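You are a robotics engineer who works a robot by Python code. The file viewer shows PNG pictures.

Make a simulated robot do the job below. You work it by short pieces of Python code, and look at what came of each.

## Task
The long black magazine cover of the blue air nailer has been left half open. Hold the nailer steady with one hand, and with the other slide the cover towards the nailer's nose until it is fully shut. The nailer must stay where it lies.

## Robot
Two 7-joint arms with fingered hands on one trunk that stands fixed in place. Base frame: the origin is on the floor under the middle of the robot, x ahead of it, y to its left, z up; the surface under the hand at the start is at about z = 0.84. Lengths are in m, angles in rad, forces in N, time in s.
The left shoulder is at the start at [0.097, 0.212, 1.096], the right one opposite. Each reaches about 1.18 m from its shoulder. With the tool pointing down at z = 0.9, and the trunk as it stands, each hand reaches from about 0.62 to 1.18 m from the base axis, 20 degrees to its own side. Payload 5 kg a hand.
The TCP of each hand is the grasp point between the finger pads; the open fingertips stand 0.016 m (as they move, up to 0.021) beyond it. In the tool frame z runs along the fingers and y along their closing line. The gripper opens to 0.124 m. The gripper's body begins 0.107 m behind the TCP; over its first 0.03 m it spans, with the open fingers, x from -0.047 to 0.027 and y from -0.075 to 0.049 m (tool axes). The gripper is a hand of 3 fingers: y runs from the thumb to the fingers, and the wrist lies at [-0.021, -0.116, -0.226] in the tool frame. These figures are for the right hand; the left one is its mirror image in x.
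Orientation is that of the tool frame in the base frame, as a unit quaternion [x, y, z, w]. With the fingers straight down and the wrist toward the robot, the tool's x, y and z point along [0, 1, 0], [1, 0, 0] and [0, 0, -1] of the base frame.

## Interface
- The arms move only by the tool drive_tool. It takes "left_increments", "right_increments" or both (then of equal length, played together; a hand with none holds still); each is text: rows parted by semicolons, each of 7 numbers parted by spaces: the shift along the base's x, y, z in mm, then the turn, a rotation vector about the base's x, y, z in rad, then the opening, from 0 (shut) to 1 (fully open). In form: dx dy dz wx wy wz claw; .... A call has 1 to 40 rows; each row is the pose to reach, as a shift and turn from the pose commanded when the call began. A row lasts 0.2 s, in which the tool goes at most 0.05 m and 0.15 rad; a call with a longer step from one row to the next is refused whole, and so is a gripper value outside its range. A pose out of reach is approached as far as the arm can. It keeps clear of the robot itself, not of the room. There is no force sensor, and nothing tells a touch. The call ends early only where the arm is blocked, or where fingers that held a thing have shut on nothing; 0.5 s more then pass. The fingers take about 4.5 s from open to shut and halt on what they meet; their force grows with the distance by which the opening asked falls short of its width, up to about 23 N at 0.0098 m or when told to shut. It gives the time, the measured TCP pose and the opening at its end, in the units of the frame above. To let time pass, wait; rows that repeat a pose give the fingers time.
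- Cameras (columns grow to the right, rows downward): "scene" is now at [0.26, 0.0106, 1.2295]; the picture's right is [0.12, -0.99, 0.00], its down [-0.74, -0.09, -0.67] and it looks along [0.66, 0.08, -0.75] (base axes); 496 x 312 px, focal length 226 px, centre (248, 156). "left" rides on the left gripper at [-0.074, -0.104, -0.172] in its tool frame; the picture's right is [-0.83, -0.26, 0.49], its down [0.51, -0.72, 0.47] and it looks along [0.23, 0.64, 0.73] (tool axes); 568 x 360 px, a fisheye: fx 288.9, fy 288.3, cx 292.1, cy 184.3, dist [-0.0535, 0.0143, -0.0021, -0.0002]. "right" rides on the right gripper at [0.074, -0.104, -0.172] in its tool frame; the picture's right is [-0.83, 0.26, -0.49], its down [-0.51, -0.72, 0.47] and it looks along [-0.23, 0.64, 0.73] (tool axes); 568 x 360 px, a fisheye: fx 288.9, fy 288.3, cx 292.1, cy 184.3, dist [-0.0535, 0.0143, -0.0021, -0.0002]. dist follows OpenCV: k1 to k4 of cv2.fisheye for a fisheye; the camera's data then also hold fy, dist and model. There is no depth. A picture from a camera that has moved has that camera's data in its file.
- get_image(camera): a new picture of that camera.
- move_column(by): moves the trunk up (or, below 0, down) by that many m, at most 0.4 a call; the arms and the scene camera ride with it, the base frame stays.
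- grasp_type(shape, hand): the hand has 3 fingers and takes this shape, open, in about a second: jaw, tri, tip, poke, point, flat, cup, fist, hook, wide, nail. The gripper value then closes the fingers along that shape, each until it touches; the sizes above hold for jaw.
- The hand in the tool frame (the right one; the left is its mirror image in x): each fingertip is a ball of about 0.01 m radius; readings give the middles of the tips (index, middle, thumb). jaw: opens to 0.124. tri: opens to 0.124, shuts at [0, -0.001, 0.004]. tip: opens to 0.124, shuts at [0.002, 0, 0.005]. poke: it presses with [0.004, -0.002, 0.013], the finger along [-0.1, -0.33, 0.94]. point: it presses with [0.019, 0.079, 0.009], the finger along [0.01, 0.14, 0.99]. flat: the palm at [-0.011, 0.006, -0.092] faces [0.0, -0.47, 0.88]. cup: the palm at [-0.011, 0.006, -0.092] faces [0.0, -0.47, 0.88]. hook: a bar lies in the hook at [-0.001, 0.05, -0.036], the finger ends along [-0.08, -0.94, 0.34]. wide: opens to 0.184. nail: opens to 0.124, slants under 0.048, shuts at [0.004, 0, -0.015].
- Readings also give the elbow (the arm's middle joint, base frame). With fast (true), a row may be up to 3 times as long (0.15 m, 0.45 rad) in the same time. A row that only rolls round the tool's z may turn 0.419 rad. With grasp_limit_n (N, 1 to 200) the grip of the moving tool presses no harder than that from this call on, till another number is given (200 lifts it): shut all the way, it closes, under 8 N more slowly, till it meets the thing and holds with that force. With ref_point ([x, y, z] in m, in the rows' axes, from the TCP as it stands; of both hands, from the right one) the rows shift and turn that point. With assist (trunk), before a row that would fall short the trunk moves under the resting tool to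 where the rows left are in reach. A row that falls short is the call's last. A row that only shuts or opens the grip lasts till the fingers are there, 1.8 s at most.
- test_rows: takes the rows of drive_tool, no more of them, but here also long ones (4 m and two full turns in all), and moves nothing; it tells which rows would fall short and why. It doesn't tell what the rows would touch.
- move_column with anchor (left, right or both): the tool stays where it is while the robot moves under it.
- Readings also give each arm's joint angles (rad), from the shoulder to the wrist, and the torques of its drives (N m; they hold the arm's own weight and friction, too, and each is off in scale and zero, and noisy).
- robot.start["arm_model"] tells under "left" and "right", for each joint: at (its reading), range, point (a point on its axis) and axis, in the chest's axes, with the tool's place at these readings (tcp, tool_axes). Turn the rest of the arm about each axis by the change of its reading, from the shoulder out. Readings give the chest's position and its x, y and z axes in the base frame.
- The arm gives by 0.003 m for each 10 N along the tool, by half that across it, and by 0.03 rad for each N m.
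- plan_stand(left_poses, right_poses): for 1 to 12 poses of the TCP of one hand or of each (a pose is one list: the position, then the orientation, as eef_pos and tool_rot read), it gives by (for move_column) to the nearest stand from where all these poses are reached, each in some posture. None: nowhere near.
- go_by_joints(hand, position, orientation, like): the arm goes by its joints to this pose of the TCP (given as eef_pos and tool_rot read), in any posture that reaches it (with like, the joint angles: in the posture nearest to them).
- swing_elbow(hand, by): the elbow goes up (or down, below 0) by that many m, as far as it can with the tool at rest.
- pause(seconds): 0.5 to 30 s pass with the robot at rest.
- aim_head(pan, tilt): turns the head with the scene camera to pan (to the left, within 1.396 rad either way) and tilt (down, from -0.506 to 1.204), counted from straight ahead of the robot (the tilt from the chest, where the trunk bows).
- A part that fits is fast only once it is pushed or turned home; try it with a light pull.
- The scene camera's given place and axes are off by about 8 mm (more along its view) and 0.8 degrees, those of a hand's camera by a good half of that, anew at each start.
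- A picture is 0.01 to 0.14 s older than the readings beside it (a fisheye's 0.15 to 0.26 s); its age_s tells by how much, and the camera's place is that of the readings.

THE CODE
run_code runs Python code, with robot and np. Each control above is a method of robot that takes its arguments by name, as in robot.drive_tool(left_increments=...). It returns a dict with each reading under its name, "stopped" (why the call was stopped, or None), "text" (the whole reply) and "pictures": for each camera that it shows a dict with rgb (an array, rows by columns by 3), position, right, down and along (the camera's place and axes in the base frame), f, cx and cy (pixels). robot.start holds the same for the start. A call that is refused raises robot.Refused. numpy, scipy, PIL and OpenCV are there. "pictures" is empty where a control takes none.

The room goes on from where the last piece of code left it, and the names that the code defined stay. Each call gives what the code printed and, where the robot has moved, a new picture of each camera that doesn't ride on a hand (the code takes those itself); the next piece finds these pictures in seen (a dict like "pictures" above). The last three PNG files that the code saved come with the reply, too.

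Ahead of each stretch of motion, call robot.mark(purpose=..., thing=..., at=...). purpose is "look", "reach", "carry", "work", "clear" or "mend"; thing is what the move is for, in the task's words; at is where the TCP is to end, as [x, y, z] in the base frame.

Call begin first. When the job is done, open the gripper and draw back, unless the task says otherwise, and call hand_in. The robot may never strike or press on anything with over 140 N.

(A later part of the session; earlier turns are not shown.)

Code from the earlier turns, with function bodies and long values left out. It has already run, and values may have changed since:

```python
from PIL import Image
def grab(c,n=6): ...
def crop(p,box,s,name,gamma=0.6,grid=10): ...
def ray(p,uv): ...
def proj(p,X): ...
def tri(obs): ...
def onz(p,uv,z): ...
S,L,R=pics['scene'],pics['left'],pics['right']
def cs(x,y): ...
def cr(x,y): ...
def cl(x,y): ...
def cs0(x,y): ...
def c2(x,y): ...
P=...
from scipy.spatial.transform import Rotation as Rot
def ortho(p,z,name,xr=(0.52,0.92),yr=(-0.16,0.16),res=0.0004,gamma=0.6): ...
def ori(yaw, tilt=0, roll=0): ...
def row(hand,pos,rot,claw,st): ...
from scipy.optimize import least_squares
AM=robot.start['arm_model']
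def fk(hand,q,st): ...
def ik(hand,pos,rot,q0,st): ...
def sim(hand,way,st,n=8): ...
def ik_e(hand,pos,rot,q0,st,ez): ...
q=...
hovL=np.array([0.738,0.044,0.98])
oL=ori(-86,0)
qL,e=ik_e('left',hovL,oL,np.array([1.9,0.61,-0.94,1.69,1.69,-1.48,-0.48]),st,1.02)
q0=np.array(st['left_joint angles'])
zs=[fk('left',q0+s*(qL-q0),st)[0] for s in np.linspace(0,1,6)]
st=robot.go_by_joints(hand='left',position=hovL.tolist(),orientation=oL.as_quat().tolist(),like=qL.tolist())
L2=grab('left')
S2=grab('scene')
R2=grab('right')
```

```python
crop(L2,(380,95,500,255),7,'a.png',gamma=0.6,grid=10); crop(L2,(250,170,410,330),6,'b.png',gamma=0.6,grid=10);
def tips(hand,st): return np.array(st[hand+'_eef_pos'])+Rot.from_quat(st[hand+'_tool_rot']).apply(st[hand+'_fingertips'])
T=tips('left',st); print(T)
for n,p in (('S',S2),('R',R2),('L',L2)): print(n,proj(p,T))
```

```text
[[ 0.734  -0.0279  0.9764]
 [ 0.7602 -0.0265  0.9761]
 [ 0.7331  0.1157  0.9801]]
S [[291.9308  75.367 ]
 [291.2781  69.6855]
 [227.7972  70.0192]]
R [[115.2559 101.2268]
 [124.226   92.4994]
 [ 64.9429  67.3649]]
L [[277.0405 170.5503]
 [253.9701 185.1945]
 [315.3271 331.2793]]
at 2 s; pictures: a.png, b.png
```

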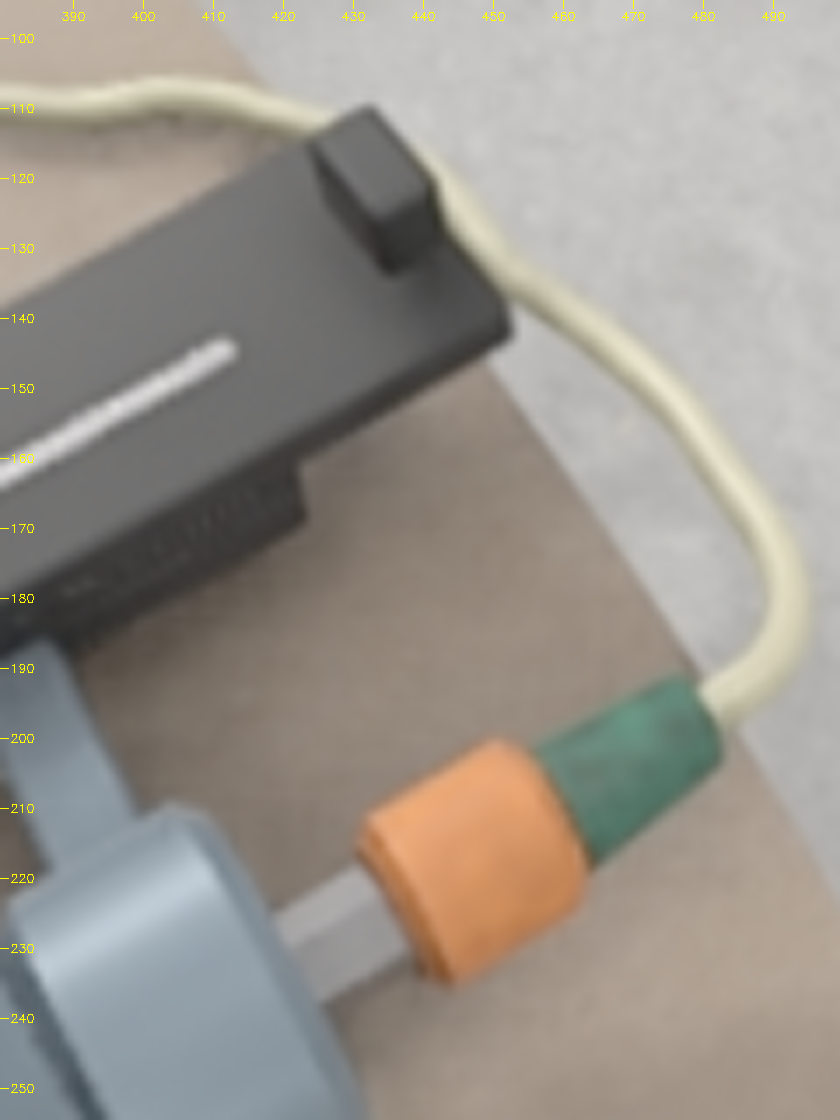

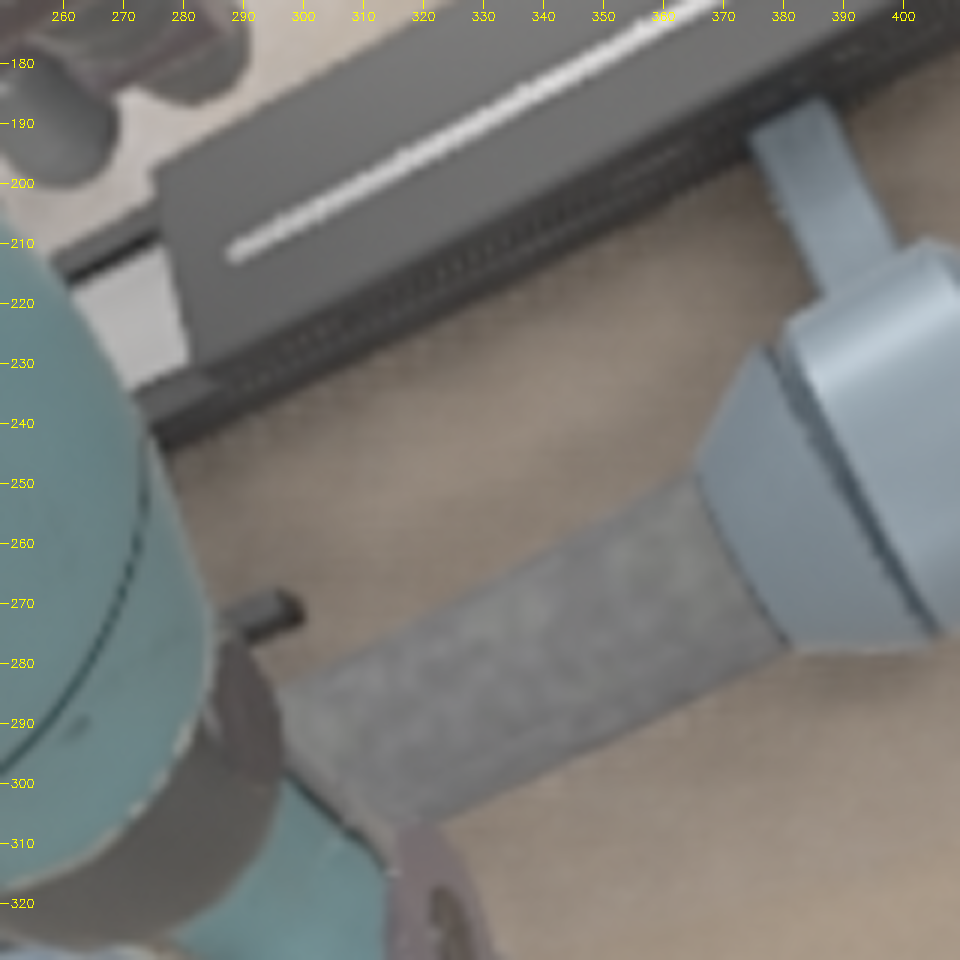

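```python
def ca(x,y): return (380+x/7-.5,95+y/7-.5)
def cb(x,y): return (250+x/6-.5,170+y/6-.5)
for p,n in ((S,0),(S2,0),(L,1),(L2,1),(R,2),(R2,2)): p['id']=n
P['trigger tip'].append((L2,cb(292,608)))
P['plier1'].append((L2,c2(361,682))); P['plier2'].append((L2,c2(386,655)))
P['stripe far'].append((L2,cb(229,256))); P['stripe near'].append((L2,ca(234,346)))
P['cover rear L'].append((L2,ca(510,310)))
P['tab top'].append((L2,ca(373,160)))
P['orange'].append((L2,ca(474,862))); P['green end'].append((L2,ca(703,715)))
P['cover front R']=[(L2,cb(152,174)),(S,cs(398,287))]
P['cover front L']=[(L2,cb(197,368)),(S,cs(197,275)),(R,cr(628,422)),(L,cl(646,398))]
P['tab RL']=[(L2,ca(434,186)),(S,cs(288,846))]
P['tab RR']=[(L2,ca(371,104)),(S,cs(405,853))]
P['spot']=[(L2,c2(590,126)),(R,c2(553,523)),(S,(450,146))]
P['bolt']=[(L2,c2(964,692)),(S2,(160+209/5-.5,745/5-.5))]
known=[(S2,(290.9,74.1),T[0],1.0),(S2,(227.1,70.1),T[2],1.0),(R2,(116.2,98.8),T[0],1.5),(R2,(64.5,64.5),T[2],1.5),(L2,(259.8,191.7),T[1],3),(L2,(282,177.8),T[0],3)]
def corr(p,E,cid=None):
    e=E[p['id'] if cid is None else cid]; M=np.stack([p['right'],p['down'],p['along']],1)
    M2=M@Rot.from_rotvec(e[3:]).as_matrix(); q=dict(p)
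    q['position']=p['position']+M@e[:3]; q['right'],q['down'],q['along']=M2.T; return q
def bundle():
    keys=list(P); X0=np.array([tri(P[k])[0] for k in keys])
    sig=np.array([[.005,.005,.008,.009,.009,.009],[.003,.003,.004,.005,.005,.005],[.003,.003,.004,.005,.005,.005]])
    def f(x):
        E=x[:18].reshape(3,6); X=x[18:].reshape(-1,3); r=[(E/sig).ravel()]
        for k,Xi in zip(keys,X):
            for p,uv in P[k]: r.append((proj(corr(p,E),Xi)[0]-uv)/0.6)
        for p,uv,Xi,s in known: r.append((proj(corr(p,E),Xi)[0]-uv)/s)
        return np.concatenate(r)
    r=least_squares(f,np.r_[np.zeros(18),X0.ravel()],loss='soft_l1')
    E=r.x[:18].reshape(3,6); return E,dict(zip(keys,r.x[18:].reshape(-1,3)))
E,X=bundle(); print(E)
for k in X: print(k,*tri([(corr(p,E),uv) for p,uv in P[k]]))
for p,uv,Xi,s in known: print(proj(corr(p,E),Xi)[0]-uv)
z=X['orange'][2]
Image.fromarray(np.hstack([ortho(corr(p,E),z,None,yr=(-0.11,0.11)) for p in (S,R,L2)])).save('o.png')
```

```text
[[ 0.0003 -0.0004 -0.0048 -0.007   0.0031 -0.0056]
 [-0.0051 -0.0048  0.0066 -0.0002  0.0002  0.0071]
 [-0.0003  0.0019  0.0007 -0.003  -0.0019 -0.0008]]
label [0.854  0.039  0.9027] [[-0.2, -0.0], [0.2, 0.1], [0.2, -0.0]]
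trigger tip [0.7887 0.0152 0.8731] [[-0.1, 0.1], [0.1, 0.0], [0.2, 0.3], [-0.5, 0.0]]
plier1 [1.0313 0.0515 0.8509] [[0.2, 0.2], [-0.1, -0.1], [-0.2, 0.3], [-0.4, -0.2]]
plier2 [0.9937 0.0341 0.8518] [[0.2, -0.1], [-0.2, -0.0], [-0.5, 0.1], [0.3, -0.3]]
stripe far [ 0.7782 -0.0566  0.884 ] [[0.1, 0.0], [-0.1, -0.1], [0.0, 0.1]]
stripe near [ 0.6085 -0.0573  0.8846] [[0.1, -0.0], [0.1, -0.1], [0.4, 0.1]]
cover rear L [ 0.5654 -0.0384  0.883 ] [[0.1, -0.1], [-0.2, 0.2], [-0.2, 0.2]]
cover rear R [ 0.565  -0.0901  0.8838] [[0.2, 0.2], [-0.1, -0.3]]
tab top [ 0.573  -0.0649  0.8996] [[-0.1, -0.3], [0.3, 0.3], [0.5, 0.1]]
orange [0.6178 0.0362 0.8786] [[-0.3, 0.2], [-0.1, -0.1], [-0.7, -0.5]]
green end [0.5754 0.0349 0.8781] [[-0.3, 0.1], [0.2, -0.1], [-0.2, -0.5]]
nose tip [ 0.8537 -0.1257  0.8713] [[-0.0, 0.0], [-0.0, 0.0]]
brown corner [0.8267 0.1557 0.8431] [[0.2, 0.0], [-0.3, 0.1], [-0.2, -0.2]]
nail far R [ 0.8321 -0.0781  0.868 ] [[0.2, 0.1], [-0.2, -0.1], [-0.1, -0.2]]
nail far L [ 0.8325 -0.0479  0.8668] [[-0.1, -0.3], [-0.2, 0.5], [-0.1, -0.3]]
cover front R [ 0.7939 -0.09    0.8793] [[-0.4, -0.4], [-0.2, 0.2]]
cover front L [ 0.7922 -0.0371  0.8787] [[1.1, 1.2], [0.1, 0.4], [0.8, -1.2], [1.0, 0.1]]
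tab RL [ 0.5678 -0.054   0.8996] [[0.5, 0.5], [0.4, -0.2]]
tab RR [ 0.5674 -0.0758  0.9002] [[-0.2, -0.2], [-0.2, 0.1]]
spot [ 0.6969 -0.4295  0.8423] [[0.1, 0.3], [-0.0, 0.5], [-0.0, -0.5]]
bolt [0.6305 0.1744 0.8176] [[-0.2, -0.3], [-0.2, 0.0]]
[0.3132 0.7163]
[ 0.4798 -1.0521]
[-0.3649  0.3686]
[1.0119 1.0053]
[-1.1282 -0.936 ]
[ 0.434  -2.0827]
at 2 s; pictures: o.png
```

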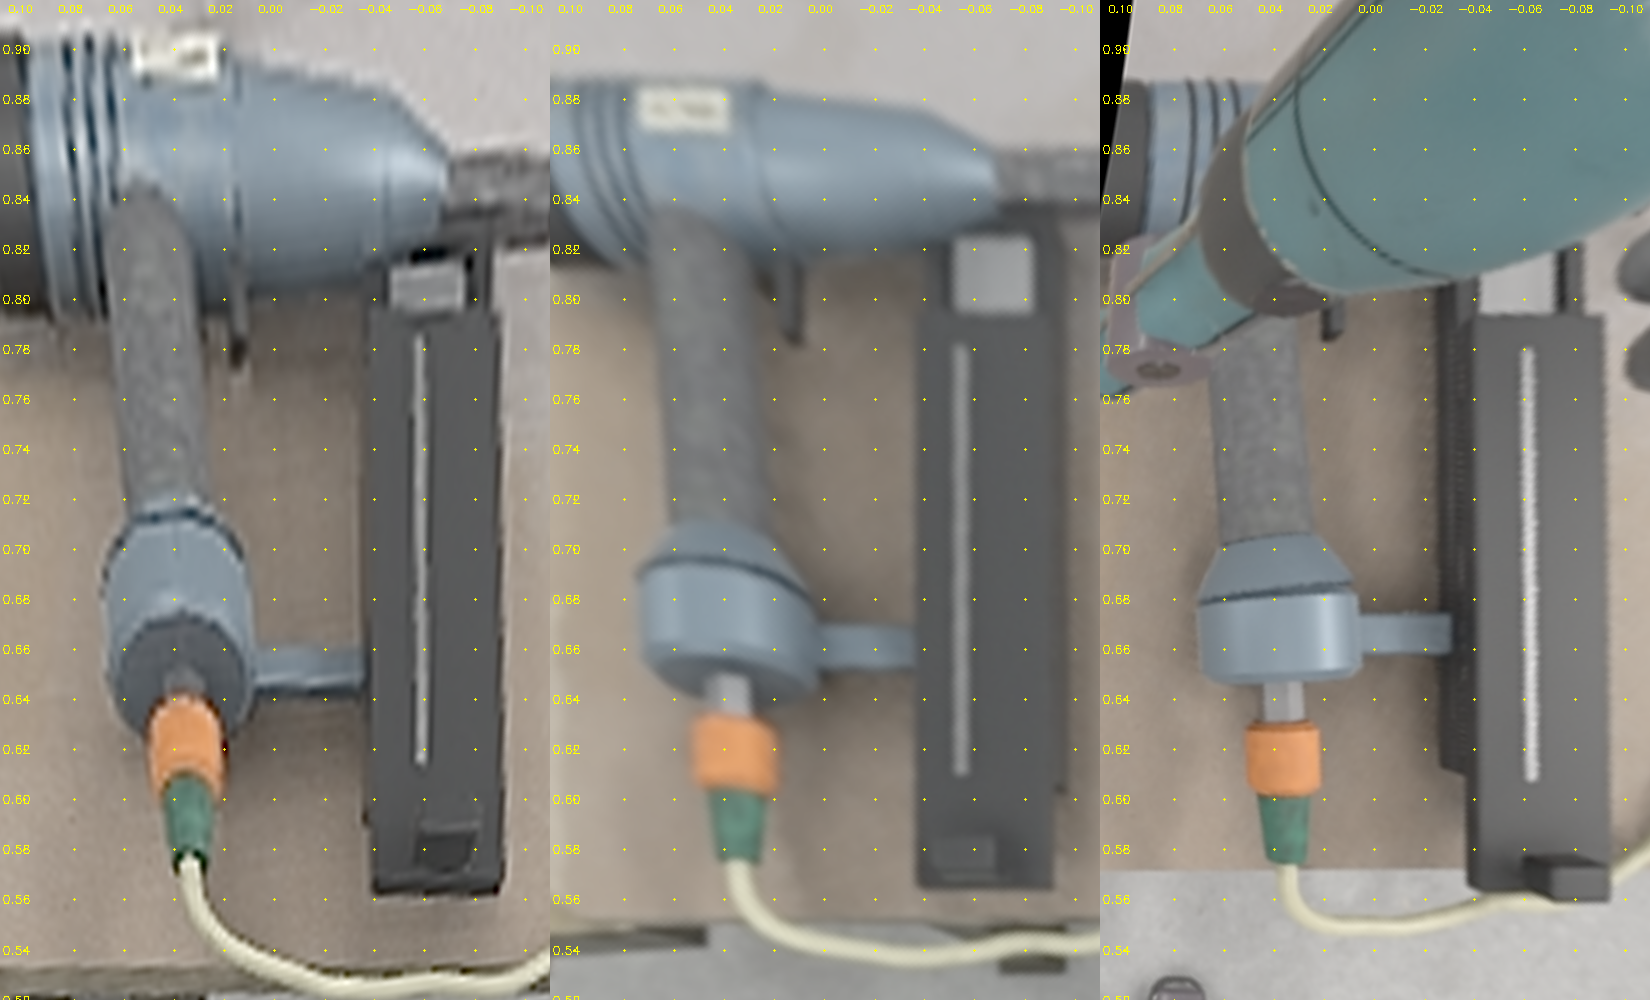

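```python
robot.mark(purpose='reach',thing='the magazine cover (its rear tab)',at=[0.543,-0.064,0.896])
st=robot.grasp_type(shape='poke',hand='right')
print({k:st[k] for k in st if k.startswith('right')})
R3=grab('right'); R3['id']=2
crop(R3,(0,0,568,360),2,'r.png',gamma=0.7,grid=40);
```

```text
{'right_eef_pos': [0.5664, -0.3237, 1.1676], 'right_tool_rot': [0.707, 0.707, 0.001, 0.001], 'right_width': 0.0, 'right_shape': 'poke', 'right_fingertips': [[0.0047, 0.0056, 0.0053], [-0.0132, -0.0037, -0.0544], [0.0142, -0.0014, -0.0447]], 'right_joint angles': [1.96, 1.093, -0.464, 2.206, -1.712, 2.007, -2.272], 'right_joint torques': [23.79, 5.53, 11.5, -5.5, -0.67, -0.83, 0.17], 'right_elbow': [0.3299, -0.6278, 1.0728]}
at 4 s; pictures: scene, r.png
```

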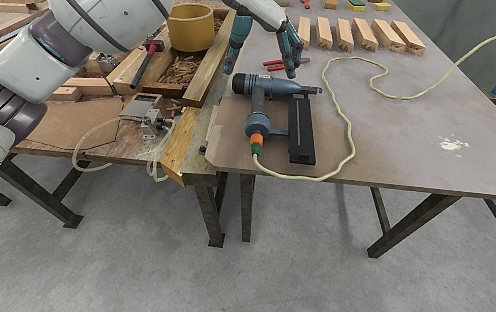

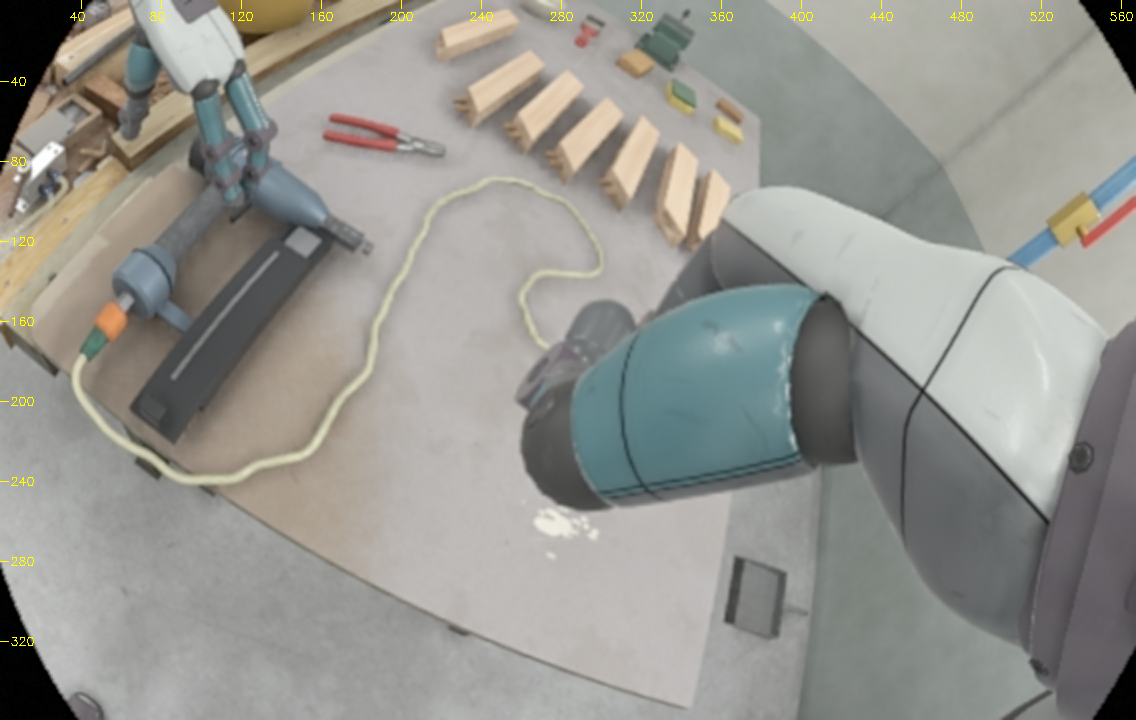

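```python
def ease(s): return s*s*(3-2*s)
def bez(pts,s):
    pts=[np.array(p,float) for p in pts]
    while len(pts)>1: pts=[(1-s)*a+s*b for a,b in zip(pts,pts[1:])]
    return pts[0]
def path(hand,ctrl,rot,claws,st,n):
    p0=np.array(st[hand+'_eef_pos']); r0=Rot.from_quat(st[hand+'_tool_rot']); w=(rot*r0.inv()).as_rotvec()
    out=[]
    for i in range(1,n+1):
        s=ease(i/n); c=claws[i-1] if hasattr(claws,'__len__') else claws
        out.append(row(hand,bez([p0]+list(ctrl),s),Rot.from_rotvec(w*s)*r0,c,st))
    return out
tipR=np.array(st['right_fingertips'][0])
gL=np.array([0.731,0.043,0.881])
n=16
rowsL=path('left',[[0.731,0.043,0.95],gL],oL,0.5,st,n)
for y,t in [(55,15),(55,10),(60,15),(50,8)]:
    oR=ori(y,t); pre=np.array([0.543,-0.0645,0.893])-oR.apply(tipR)
    rowsR=path('right',[[0.548,-0.085,1.0],pre],oR,1,st,n)
    a=np.array([[float(v) for v in r.split()] for r in rowsR]); d=np.diff(np.vstack([np.zeros(7),a]),axis=0)
    print(y,t,pre,np.linalg.norm(d[:,:3],axis=1).max(),np.linalg.norm(d[:,3:6],axis=1).max(),oR.apply([-0.1,-0.33,0.94]))
    print(robot.test_rows(left_increments=';'.join(rowsL+rowsL[-1:]),right_increments=';'.join(rowsR+[row('right',pre+[0.075,0,0],oR,1,st)]))['text'])
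    sim('right',[(pre,oR),(pre+[0.07,0,0],oR)],st)
```

```text
55 15 [ 0.543  -0.0728  0.8967] 39.224172328935126 0.09248161979550318 [ 0.0386 -0.1192 -0.9934]
every row is in reach
left fingertips at the last pose, as now bent (base frame): [[0.727, -0.029, 0.876], [0.752, -0.028, 0.875], [0.726, 0.115, 0.878]]
right fingertips at the last pose, as now bent (base frame): [[0.619, -0.065, 0.892], [0.62, -0.095, 0.948], [0.601, -0.075, 0.939]]
right [ 1.29  0.93 -0.58  2.48 -1.99  1.19 -2.86] err 0.000 elbow [ 0.307  -0.5854  0.8804] wrist [ 0.4627 -0.2244  1.0845]
right [ 1.36  0.86 -0.62  2.32 -1.96  1.19 -2.97] err 0.000 elbow [ 0.3381 -0.5628  0.8752] wrist [ 0.5327 -0.2244  1.0845]
55 10 [ 0.5432 -0.0725  0.8972] 39.21638718941356 0.0908450328856784 [-0.0109 -0.1899 -0.983 ]
every row is in reach
left fingertips at the last pose, as now bent (base frame): [[0.727, -0.029, 0.876], [0.752, -0.028, 0.875], [0.726, 0.115, 0.878]]
right fingertips at the last pose, as now bent (base frame): [[0.619, -0.065, 0.892], [0.622, -0.09, 0.95], [0.603, -0.071, 0.941]]
right [ 1.37  0.9  -0.63  2.46 -1.96  1.3  -2.84] err 0.000 elbow [ 0.3333 -0.5728  0.8863] wrist [ 0.4727 -0.2102  1.0992]
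right [ 1.43  0.83 -0.66  2.29 -1.94  1.29 -2.95] err 0.000 elbow [ 0.3606 -0.5515  0.8834] wrist [ 0.5427 -0.2102  1.0992]
60 15 [ 0.5437 -0.0727  0.8967] 39.2230553700244 0.10034595158749551 [ 0.0489 -0.1154 -0.9934]
every row is in reach
left fingertips at the last pose, as now bent (base frame): [[0.727, -0.029, 0.876], [0.752, -0.028, 0.875], [0.726, 0.115, 0.878]]
right fingertips at the last pose, as now bent (base frame): [[0.619, -0.065, 0.892], [0.622, -0.094, 0.948], [0.601, -0.076, 0.939]]
right [ 1.28  0.92 -0.56  2.45 -1.9   1.18 -2.99] err 0.000 elbow [ 0.3071 -0.5828  0.8761] wrist [ 0.477  -0.2308  1.0845]
right [ 1.72  1.05 -1.06  2.28 -1.8   0.89 -3.  ] err 0.000 elbow [ 0.341  -0.6121  0.9928] wrist [ 0.5469 -0.2308  1.0845]
50 8 [ 0.5426 -0.0723  0.8975] 39.21614620841777 0.08235690620706927 [-0.0494 -0.2144 -0.9768]
every row is in reach
left fingertips at the last pose, as now bent (base frame): [[0.727, -0.029, 0.876], [0.752, -0.028, 0.875], [0.726, 0.115, 0.878]]
right fingertips at the last pose, as now bent (base frame): [[0.619, -0.065, 0.892], [0.621, -0.089, 0.951], [0.603, -0.068, 0.941]]
right [ 1.42  0.88 -0.67  2.48 -2.02  1.37 -2.72] err 0.000 elbow [ 0.3456 -0.5678  0.892 ] wrist [ 0.4649 -0.1979  1.1046]
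right [ 1.46  0.82 -0.69  2.31 -2.    1.35 -2.83] err 0.000 elbow [ 0.3697 -0.5485  0.8901] wrist [ 0.5349 -0.1979  1.1046]
at 4 s; pictures: scene
```

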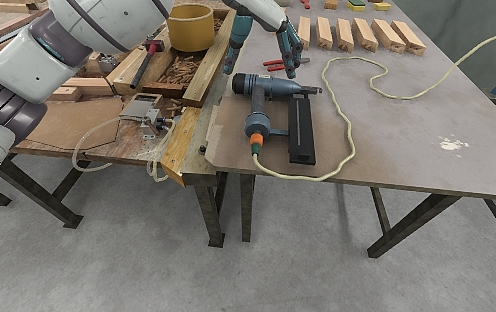

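```python
oR=ori(54,11); pre=np.array([0.543,-0.0645,0.893])-oR.apply(tipR)
rowsR=path('right',[[0.548,-0.085,1.0],pre],oR,1,st,n)
robot.mark(purpose='reach',thing="the nailer's handle (left hand) and the magazine cover's tab (right hand)",at=gL.tolist())
st=robot.drive_tool(left_increments=';'.join(rowsL),right_increments=';'.join(rowsR))
print(st['text'])
def snap():
    o=[grab(c) for c in ('scene','left','right')]
    for i,p in enumerate(o): p['id']=i
    return o
S4,L4,R4=snap()
print(tips('left',st),tips('right',st))
crop(L4,(0,0,568,360),2,'l.png',gamma=0.7,grid=40); crop(R4,(0,0,568,360),2,'r.png',gamma=0.7,grid=40); crop(S4,(200,30,370,200),6,'s.png',gamma=0.7,grid=20);
```

```text
time_s: 7.7
left_eef_pos: [0.7324, 0.042, 0.8795]
left_tool_rot: [0.999, 0.036, 0.001, -0.001]
left_width: 0.062
left_shape: jaw
left_fingertips: [[-0.0083, 0.0404, 0.0051], [0.0148, 0.0403, 0.005], [-0.0006, -0.0421, 0.0026]]
left_joint angles: [1.796, 0.651, -0.995, 1.74, 1.623, -1.372, -0.525]
left_joint torques: [44.73, 3.36, 19.76, 5.76, 0.79, 1.16, -0.08]
left_elbow: [0.4744, 0.4797, 0.9594]
right_eef_pos: [0.545, -0.0719, 0.8962]
right_tool_rot: [0.308, 0.947, 0.088, 0.029]
right_width: 0.0
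right_shape: poke
right_fingertips: [[0.004, 0.0005, 0.0038], [-0.0137, -0.0053, -0.0563], [0.0075, -0.0037, -0.0505]]
right_joint angles: [1.574, 1.028, -0.88, 2.47, -1.963, 1.121, -2.745]
right_joint torques: [24.42, 10.46, 14.61, 1.98, -0.22, -1.38, 0.15]
right_elbow: [0.3337, -0.6069, 0.9583]
left joints allow a turn about the tool's z of: [2.618, -3.316]
right joints allow a turn about the tool's z of: [0.175, -0.175]
trunk travel left (down, up): [-0.285, 0.278]
chest position: [0.081, -0.0002, 1.1064]
chest axes: [[0.812, 0.0, -0.5836], [0.0, 1.0, 0.0], [0.5836, 0.0, 0.812]]
head pan, tilt: [0.126, 0.841]
[[0.727  0.0011 0.8743]
 [0.7501 0.0029 0.8745]
 [0.7288 0.084  0.877 ]] [[ 0.5425 -0.0686  0.8926]
 [ 0.5469 -0.0925  0.9506]
 [ 0.5313 -0.0779  0.9451]]
at 8 s; pictures: scene, l.png, r.png, s.png
```

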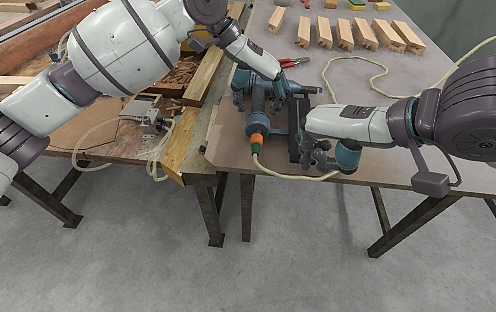

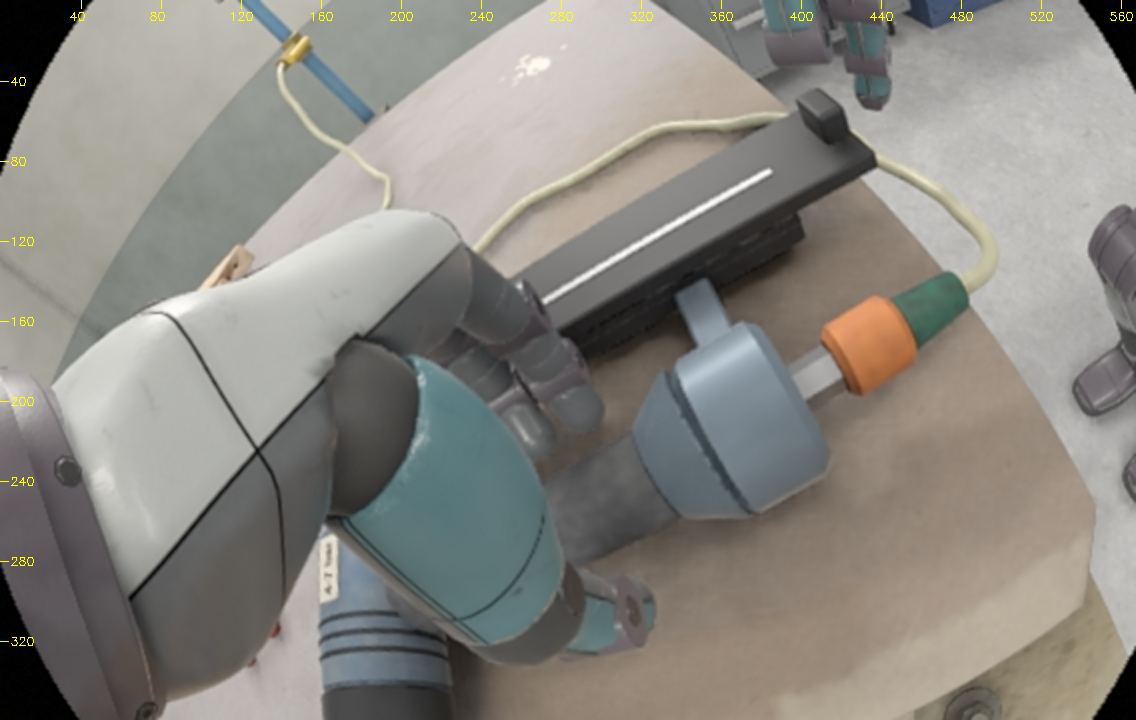

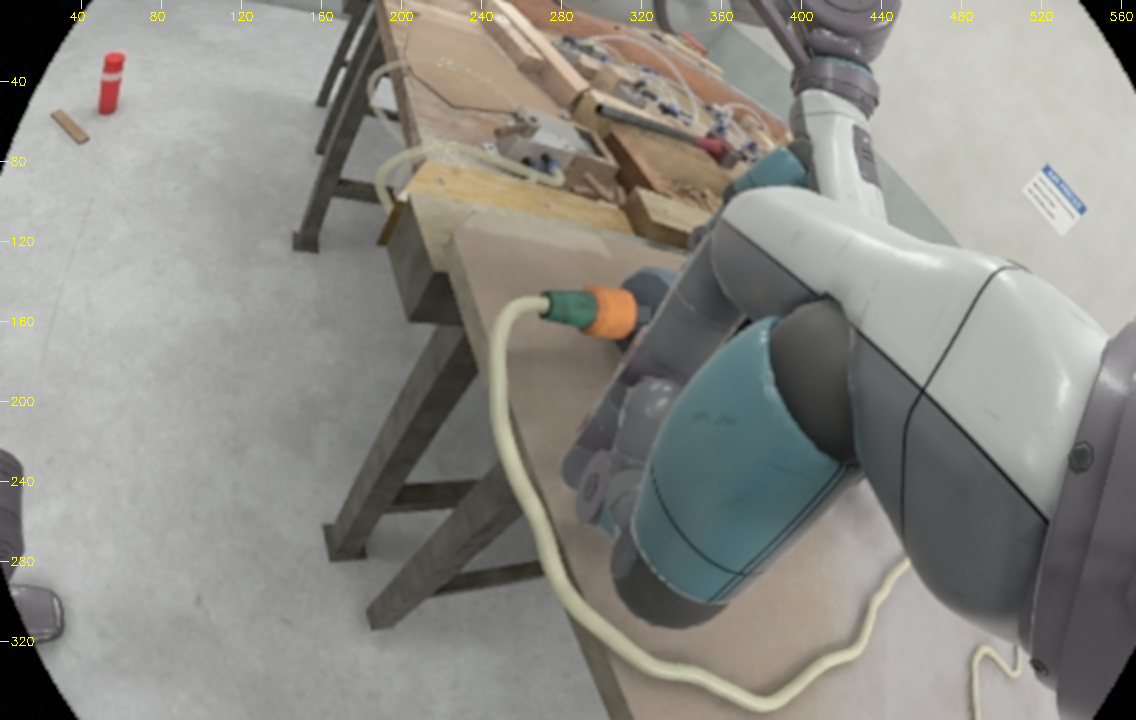

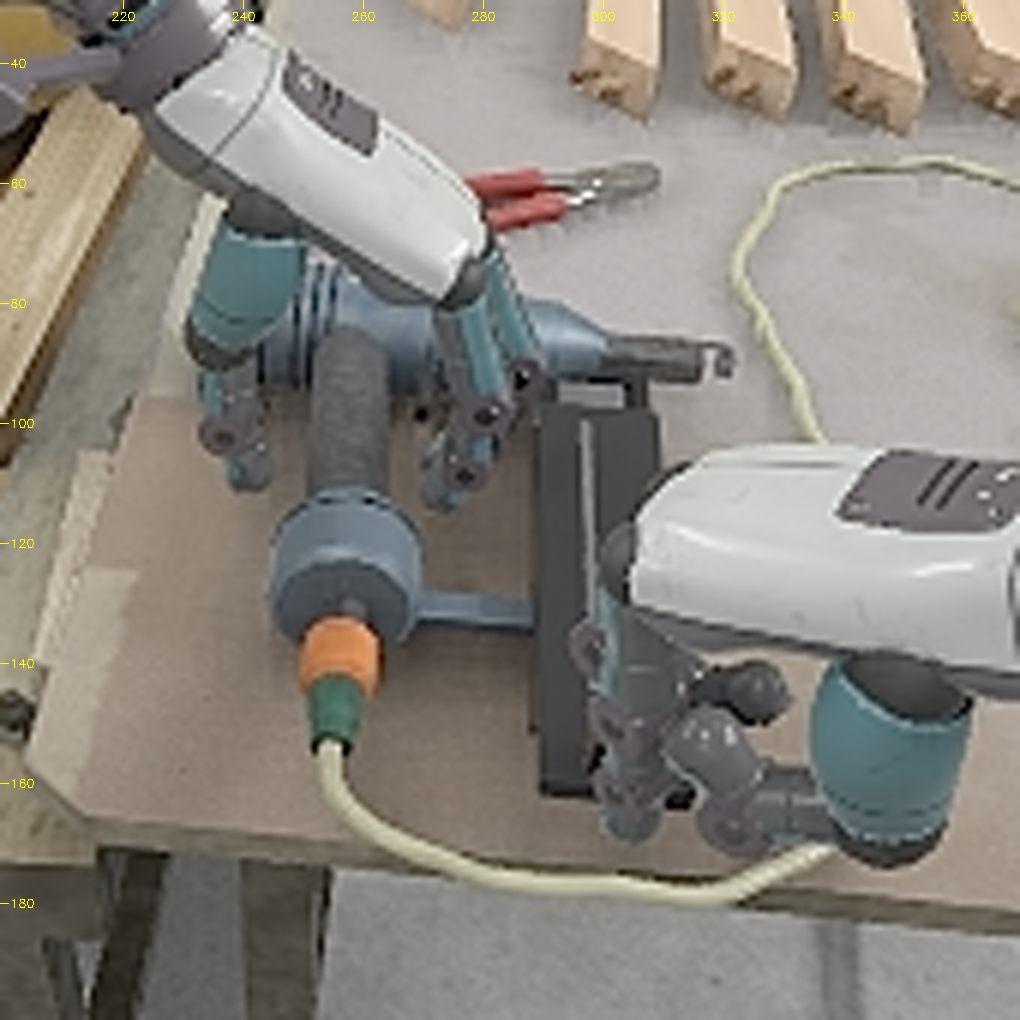

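```python
robot.mark(purpose='work',thing='hold the nailer steady by its handle',at=[0.731,0.0425,0.881])
st=robot.drive_tool(left_increments='0 -0.5 0 0 0 0 0;0 -0.5 0 0 0 0 0')
def brief(st):
    for k in ('time_s','stopped','left_eef_pos','left_tool_rot','left_width','left_fingertips','left_joint torques','right_eef_pos','right_tool_rot','right_fingertips','right_joint angles','right_joint torques'): print(k,st[k])
    print('tipR',tips('right',st)[0])
brief(st)
S5,L5,R5=snap(); st5=st
crop(L5,(330,0,480,140),7,'l.png',gamma=0.6,grid=10); crop(L5,(200,100,500,360),3,'l2.png',gamma=0.6,grid=20); crop(S5,(200,30,370,200),6,'s.png',gamma=0.7,grid=20);
for k in ('tab top','tab RL','tab RR','cover rear L','stripe near'): print(k,proj(corr(L5,E),X[k]),proj(corr(S5,E),X[k]))
print('tip',proj(corr(L5,E),tips('right',st)[0]),proj(corr(S5,E),tips('right',st)[0]))
```

```text
time_s 9.7
stopped None
left_eef_pos [0.731, 0.0413, 0.88]
left_tool_rot [0.999, 0.037, -0.003, 0.0]
left_width 0.0289
left_fingertips [[-0.0094, 0.0215, 0.0059], [0.0147, 0.0222, 0.0037], [0.0004, -0.0268, 0.0023]]
left_joint torques [43.11, 6.11, 18.93, 5.78, 0.58, 0.48, -0.12]
right_eef_pos [0.5449, -0.0721, 0.8963]
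right_tool_rot [0.308, 0.947, 0.088, 0.029]
right_fingertips [[0.004, 0.0005, 0.0038], [-0.0137, -0.0053, -0.0563], [0.0075, -0.0037, -0.0505]]
right_joint angles [1.574, 1.028, -0.88, 2.47, -1.963, 1.121, -2.744]
right_joint torques [25.55, 10.36, 13.46, 2.58, -0.23, -1.51, 0.13]
tipR [ 0.5424 -0.0688  0.8927]
tab top [[411.3868  51.2474]] [[304.1105 152.1244]]
tab RL [[422.6028  54.2392]] [[298.8404 153.6387]]
tab RR [[410.4668  43.5008]] [[309.7027 154.7618]]
cover rear L [[438.5069  76.6277]] [[289.4809 159.2288]]
stripe near [[387.2508  84.7677]] [[298.6112 144.5307]]
tip [[437.1557  42.9719]] [[305.9657 166.5742]]
at 10 s; pictures: scene, l.png, l2.png, s.png
```

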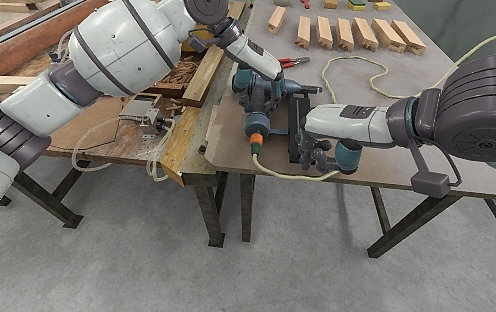

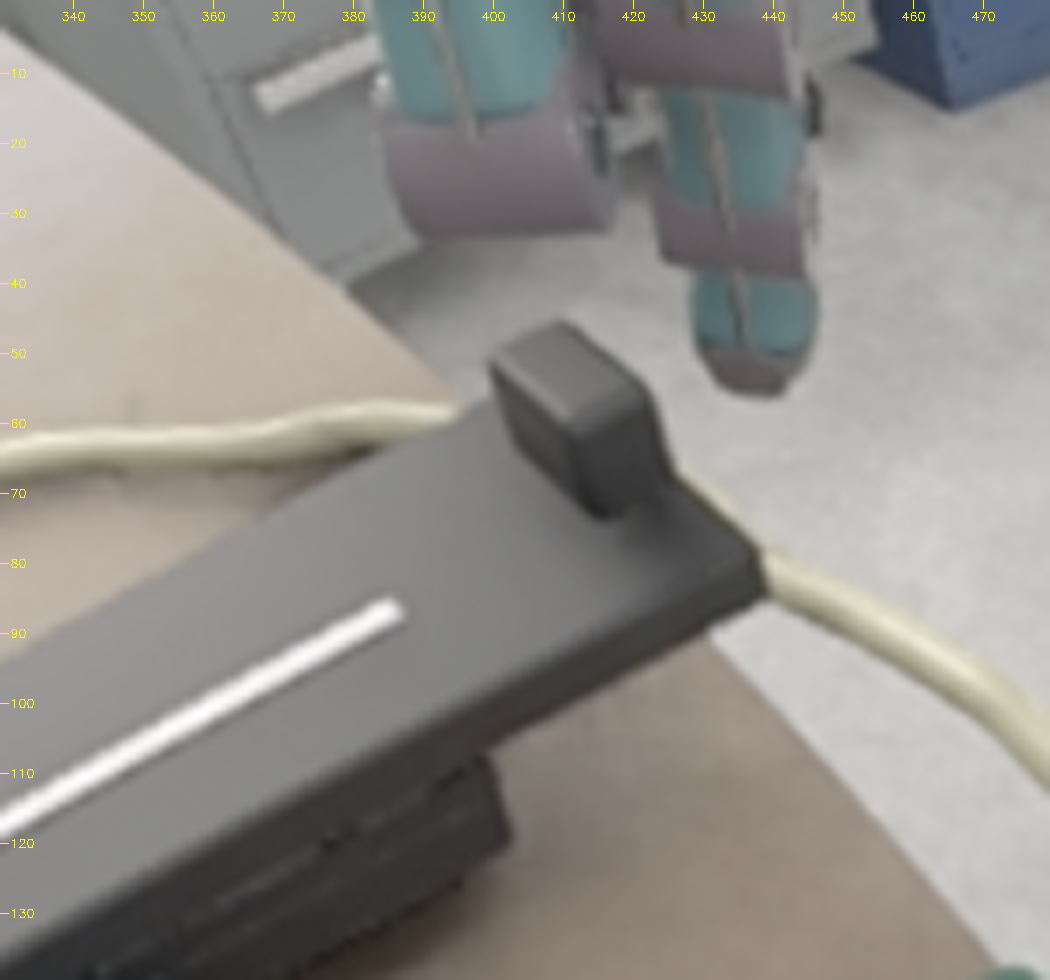

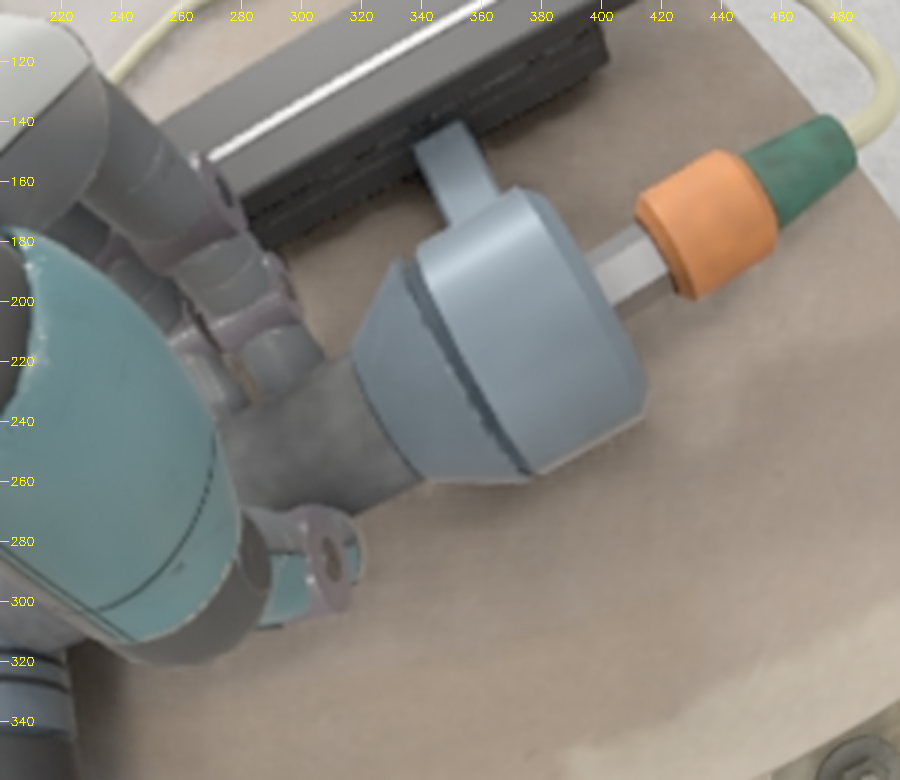

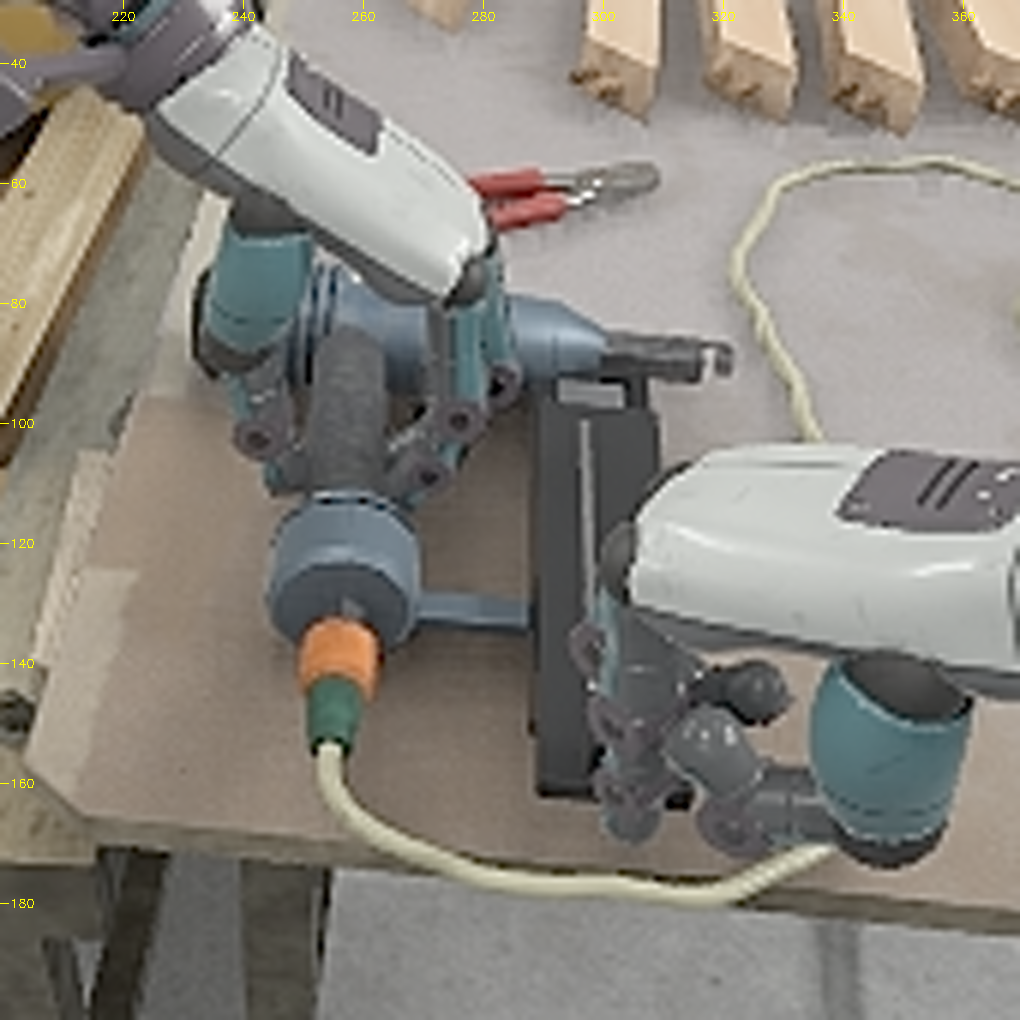

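```python
def ony(p,uv,y):
    o,d=ray(p,uv); return o+d*(y-o[1])/d[1]
Lc=corr(L5,E)
a=ony(Lc,(330+487/7-.5,757/7-.5),-0.038); b=ony(Lc,(330+768/7-.5,592/7-.5),-0.038); print(a,b,a-b)
trav=15.5+(a-b)[0]*1000
assert 48<trav<62
n=16; rows=[]
v=np.minimum(1,np.minimum(np.arange(1,n+1)/2.5,np.arange(n,0,-1)/3.5)); xs=np.cumsum(v)/v.sum()*trav
for x in xs:
    k=ease(min(1,x/12)); rows.append('%.2f %.2f %.2f 0 0 0 1'%(x,4.3*k,-1.2*k))
robot.mark(purpose='work',thing="slide the magazine cover towards the nailer's nose",at=(np.array(st['right_eef_pos'])+[trav/1000,0.0043,-0.0012]).tolist())
st=robot.drive_tool(right_increments=';'.join(rows)); brief(st)
S6,L6,R6=snap(); st6=st
crop(L6,(330,0,480,140),7,'l.png',gamma=0.6,grid=10); crop(L6,(200,100,500,360),3,'l2.png',gamma=0.6,grid=20); crop(S6,(200,30,370,200),6,'s.png',gamma=0.7,grid=20);
```

```text
[ 0.6105 -0.038   0.8725] [ 0.5664 -0.038   0.8751] [ 0.0441  0.     -0.0026]
time_s 13.3
stopped None
left_eef_pos [0.7314, 0.0426, 0.8799]
left_tool_rot [0.999, 0.037, -0.003, 0.0]
left_width 0.0282
left_fingertips [[-0.0094, 0.0215, 0.0059], [0.0159, 0.0225, 0.0049], [0.0004, -0.0268, 0.0023]]
left_joint torques [43.59, 4.41, 19.0, 6.11, 0.86, 1.04, -0.16]
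right_eef_pos [0.6038, -0.0683, 0.8948]
right_tool_rot [0.308, 0.947, 0.087, 0.029]
right_fingertips [[0.0051, -0.0004, 0.0034], [-0.0137, -0.0053, -0.0563], [0.0075, -0.0037, -0.0505]]
right_joint angles [1.604, 0.958, -0.892, 2.325, -1.934, 1.121, -2.84]
right_joint torques [27.55, 10.12, 15.77, 1.83, -0.44, -1.64, 0.22]
tipR [ 0.5998 -0.0651  0.8914]
at 13 s; pictures: scene, l.png, l2.png, s.png
```

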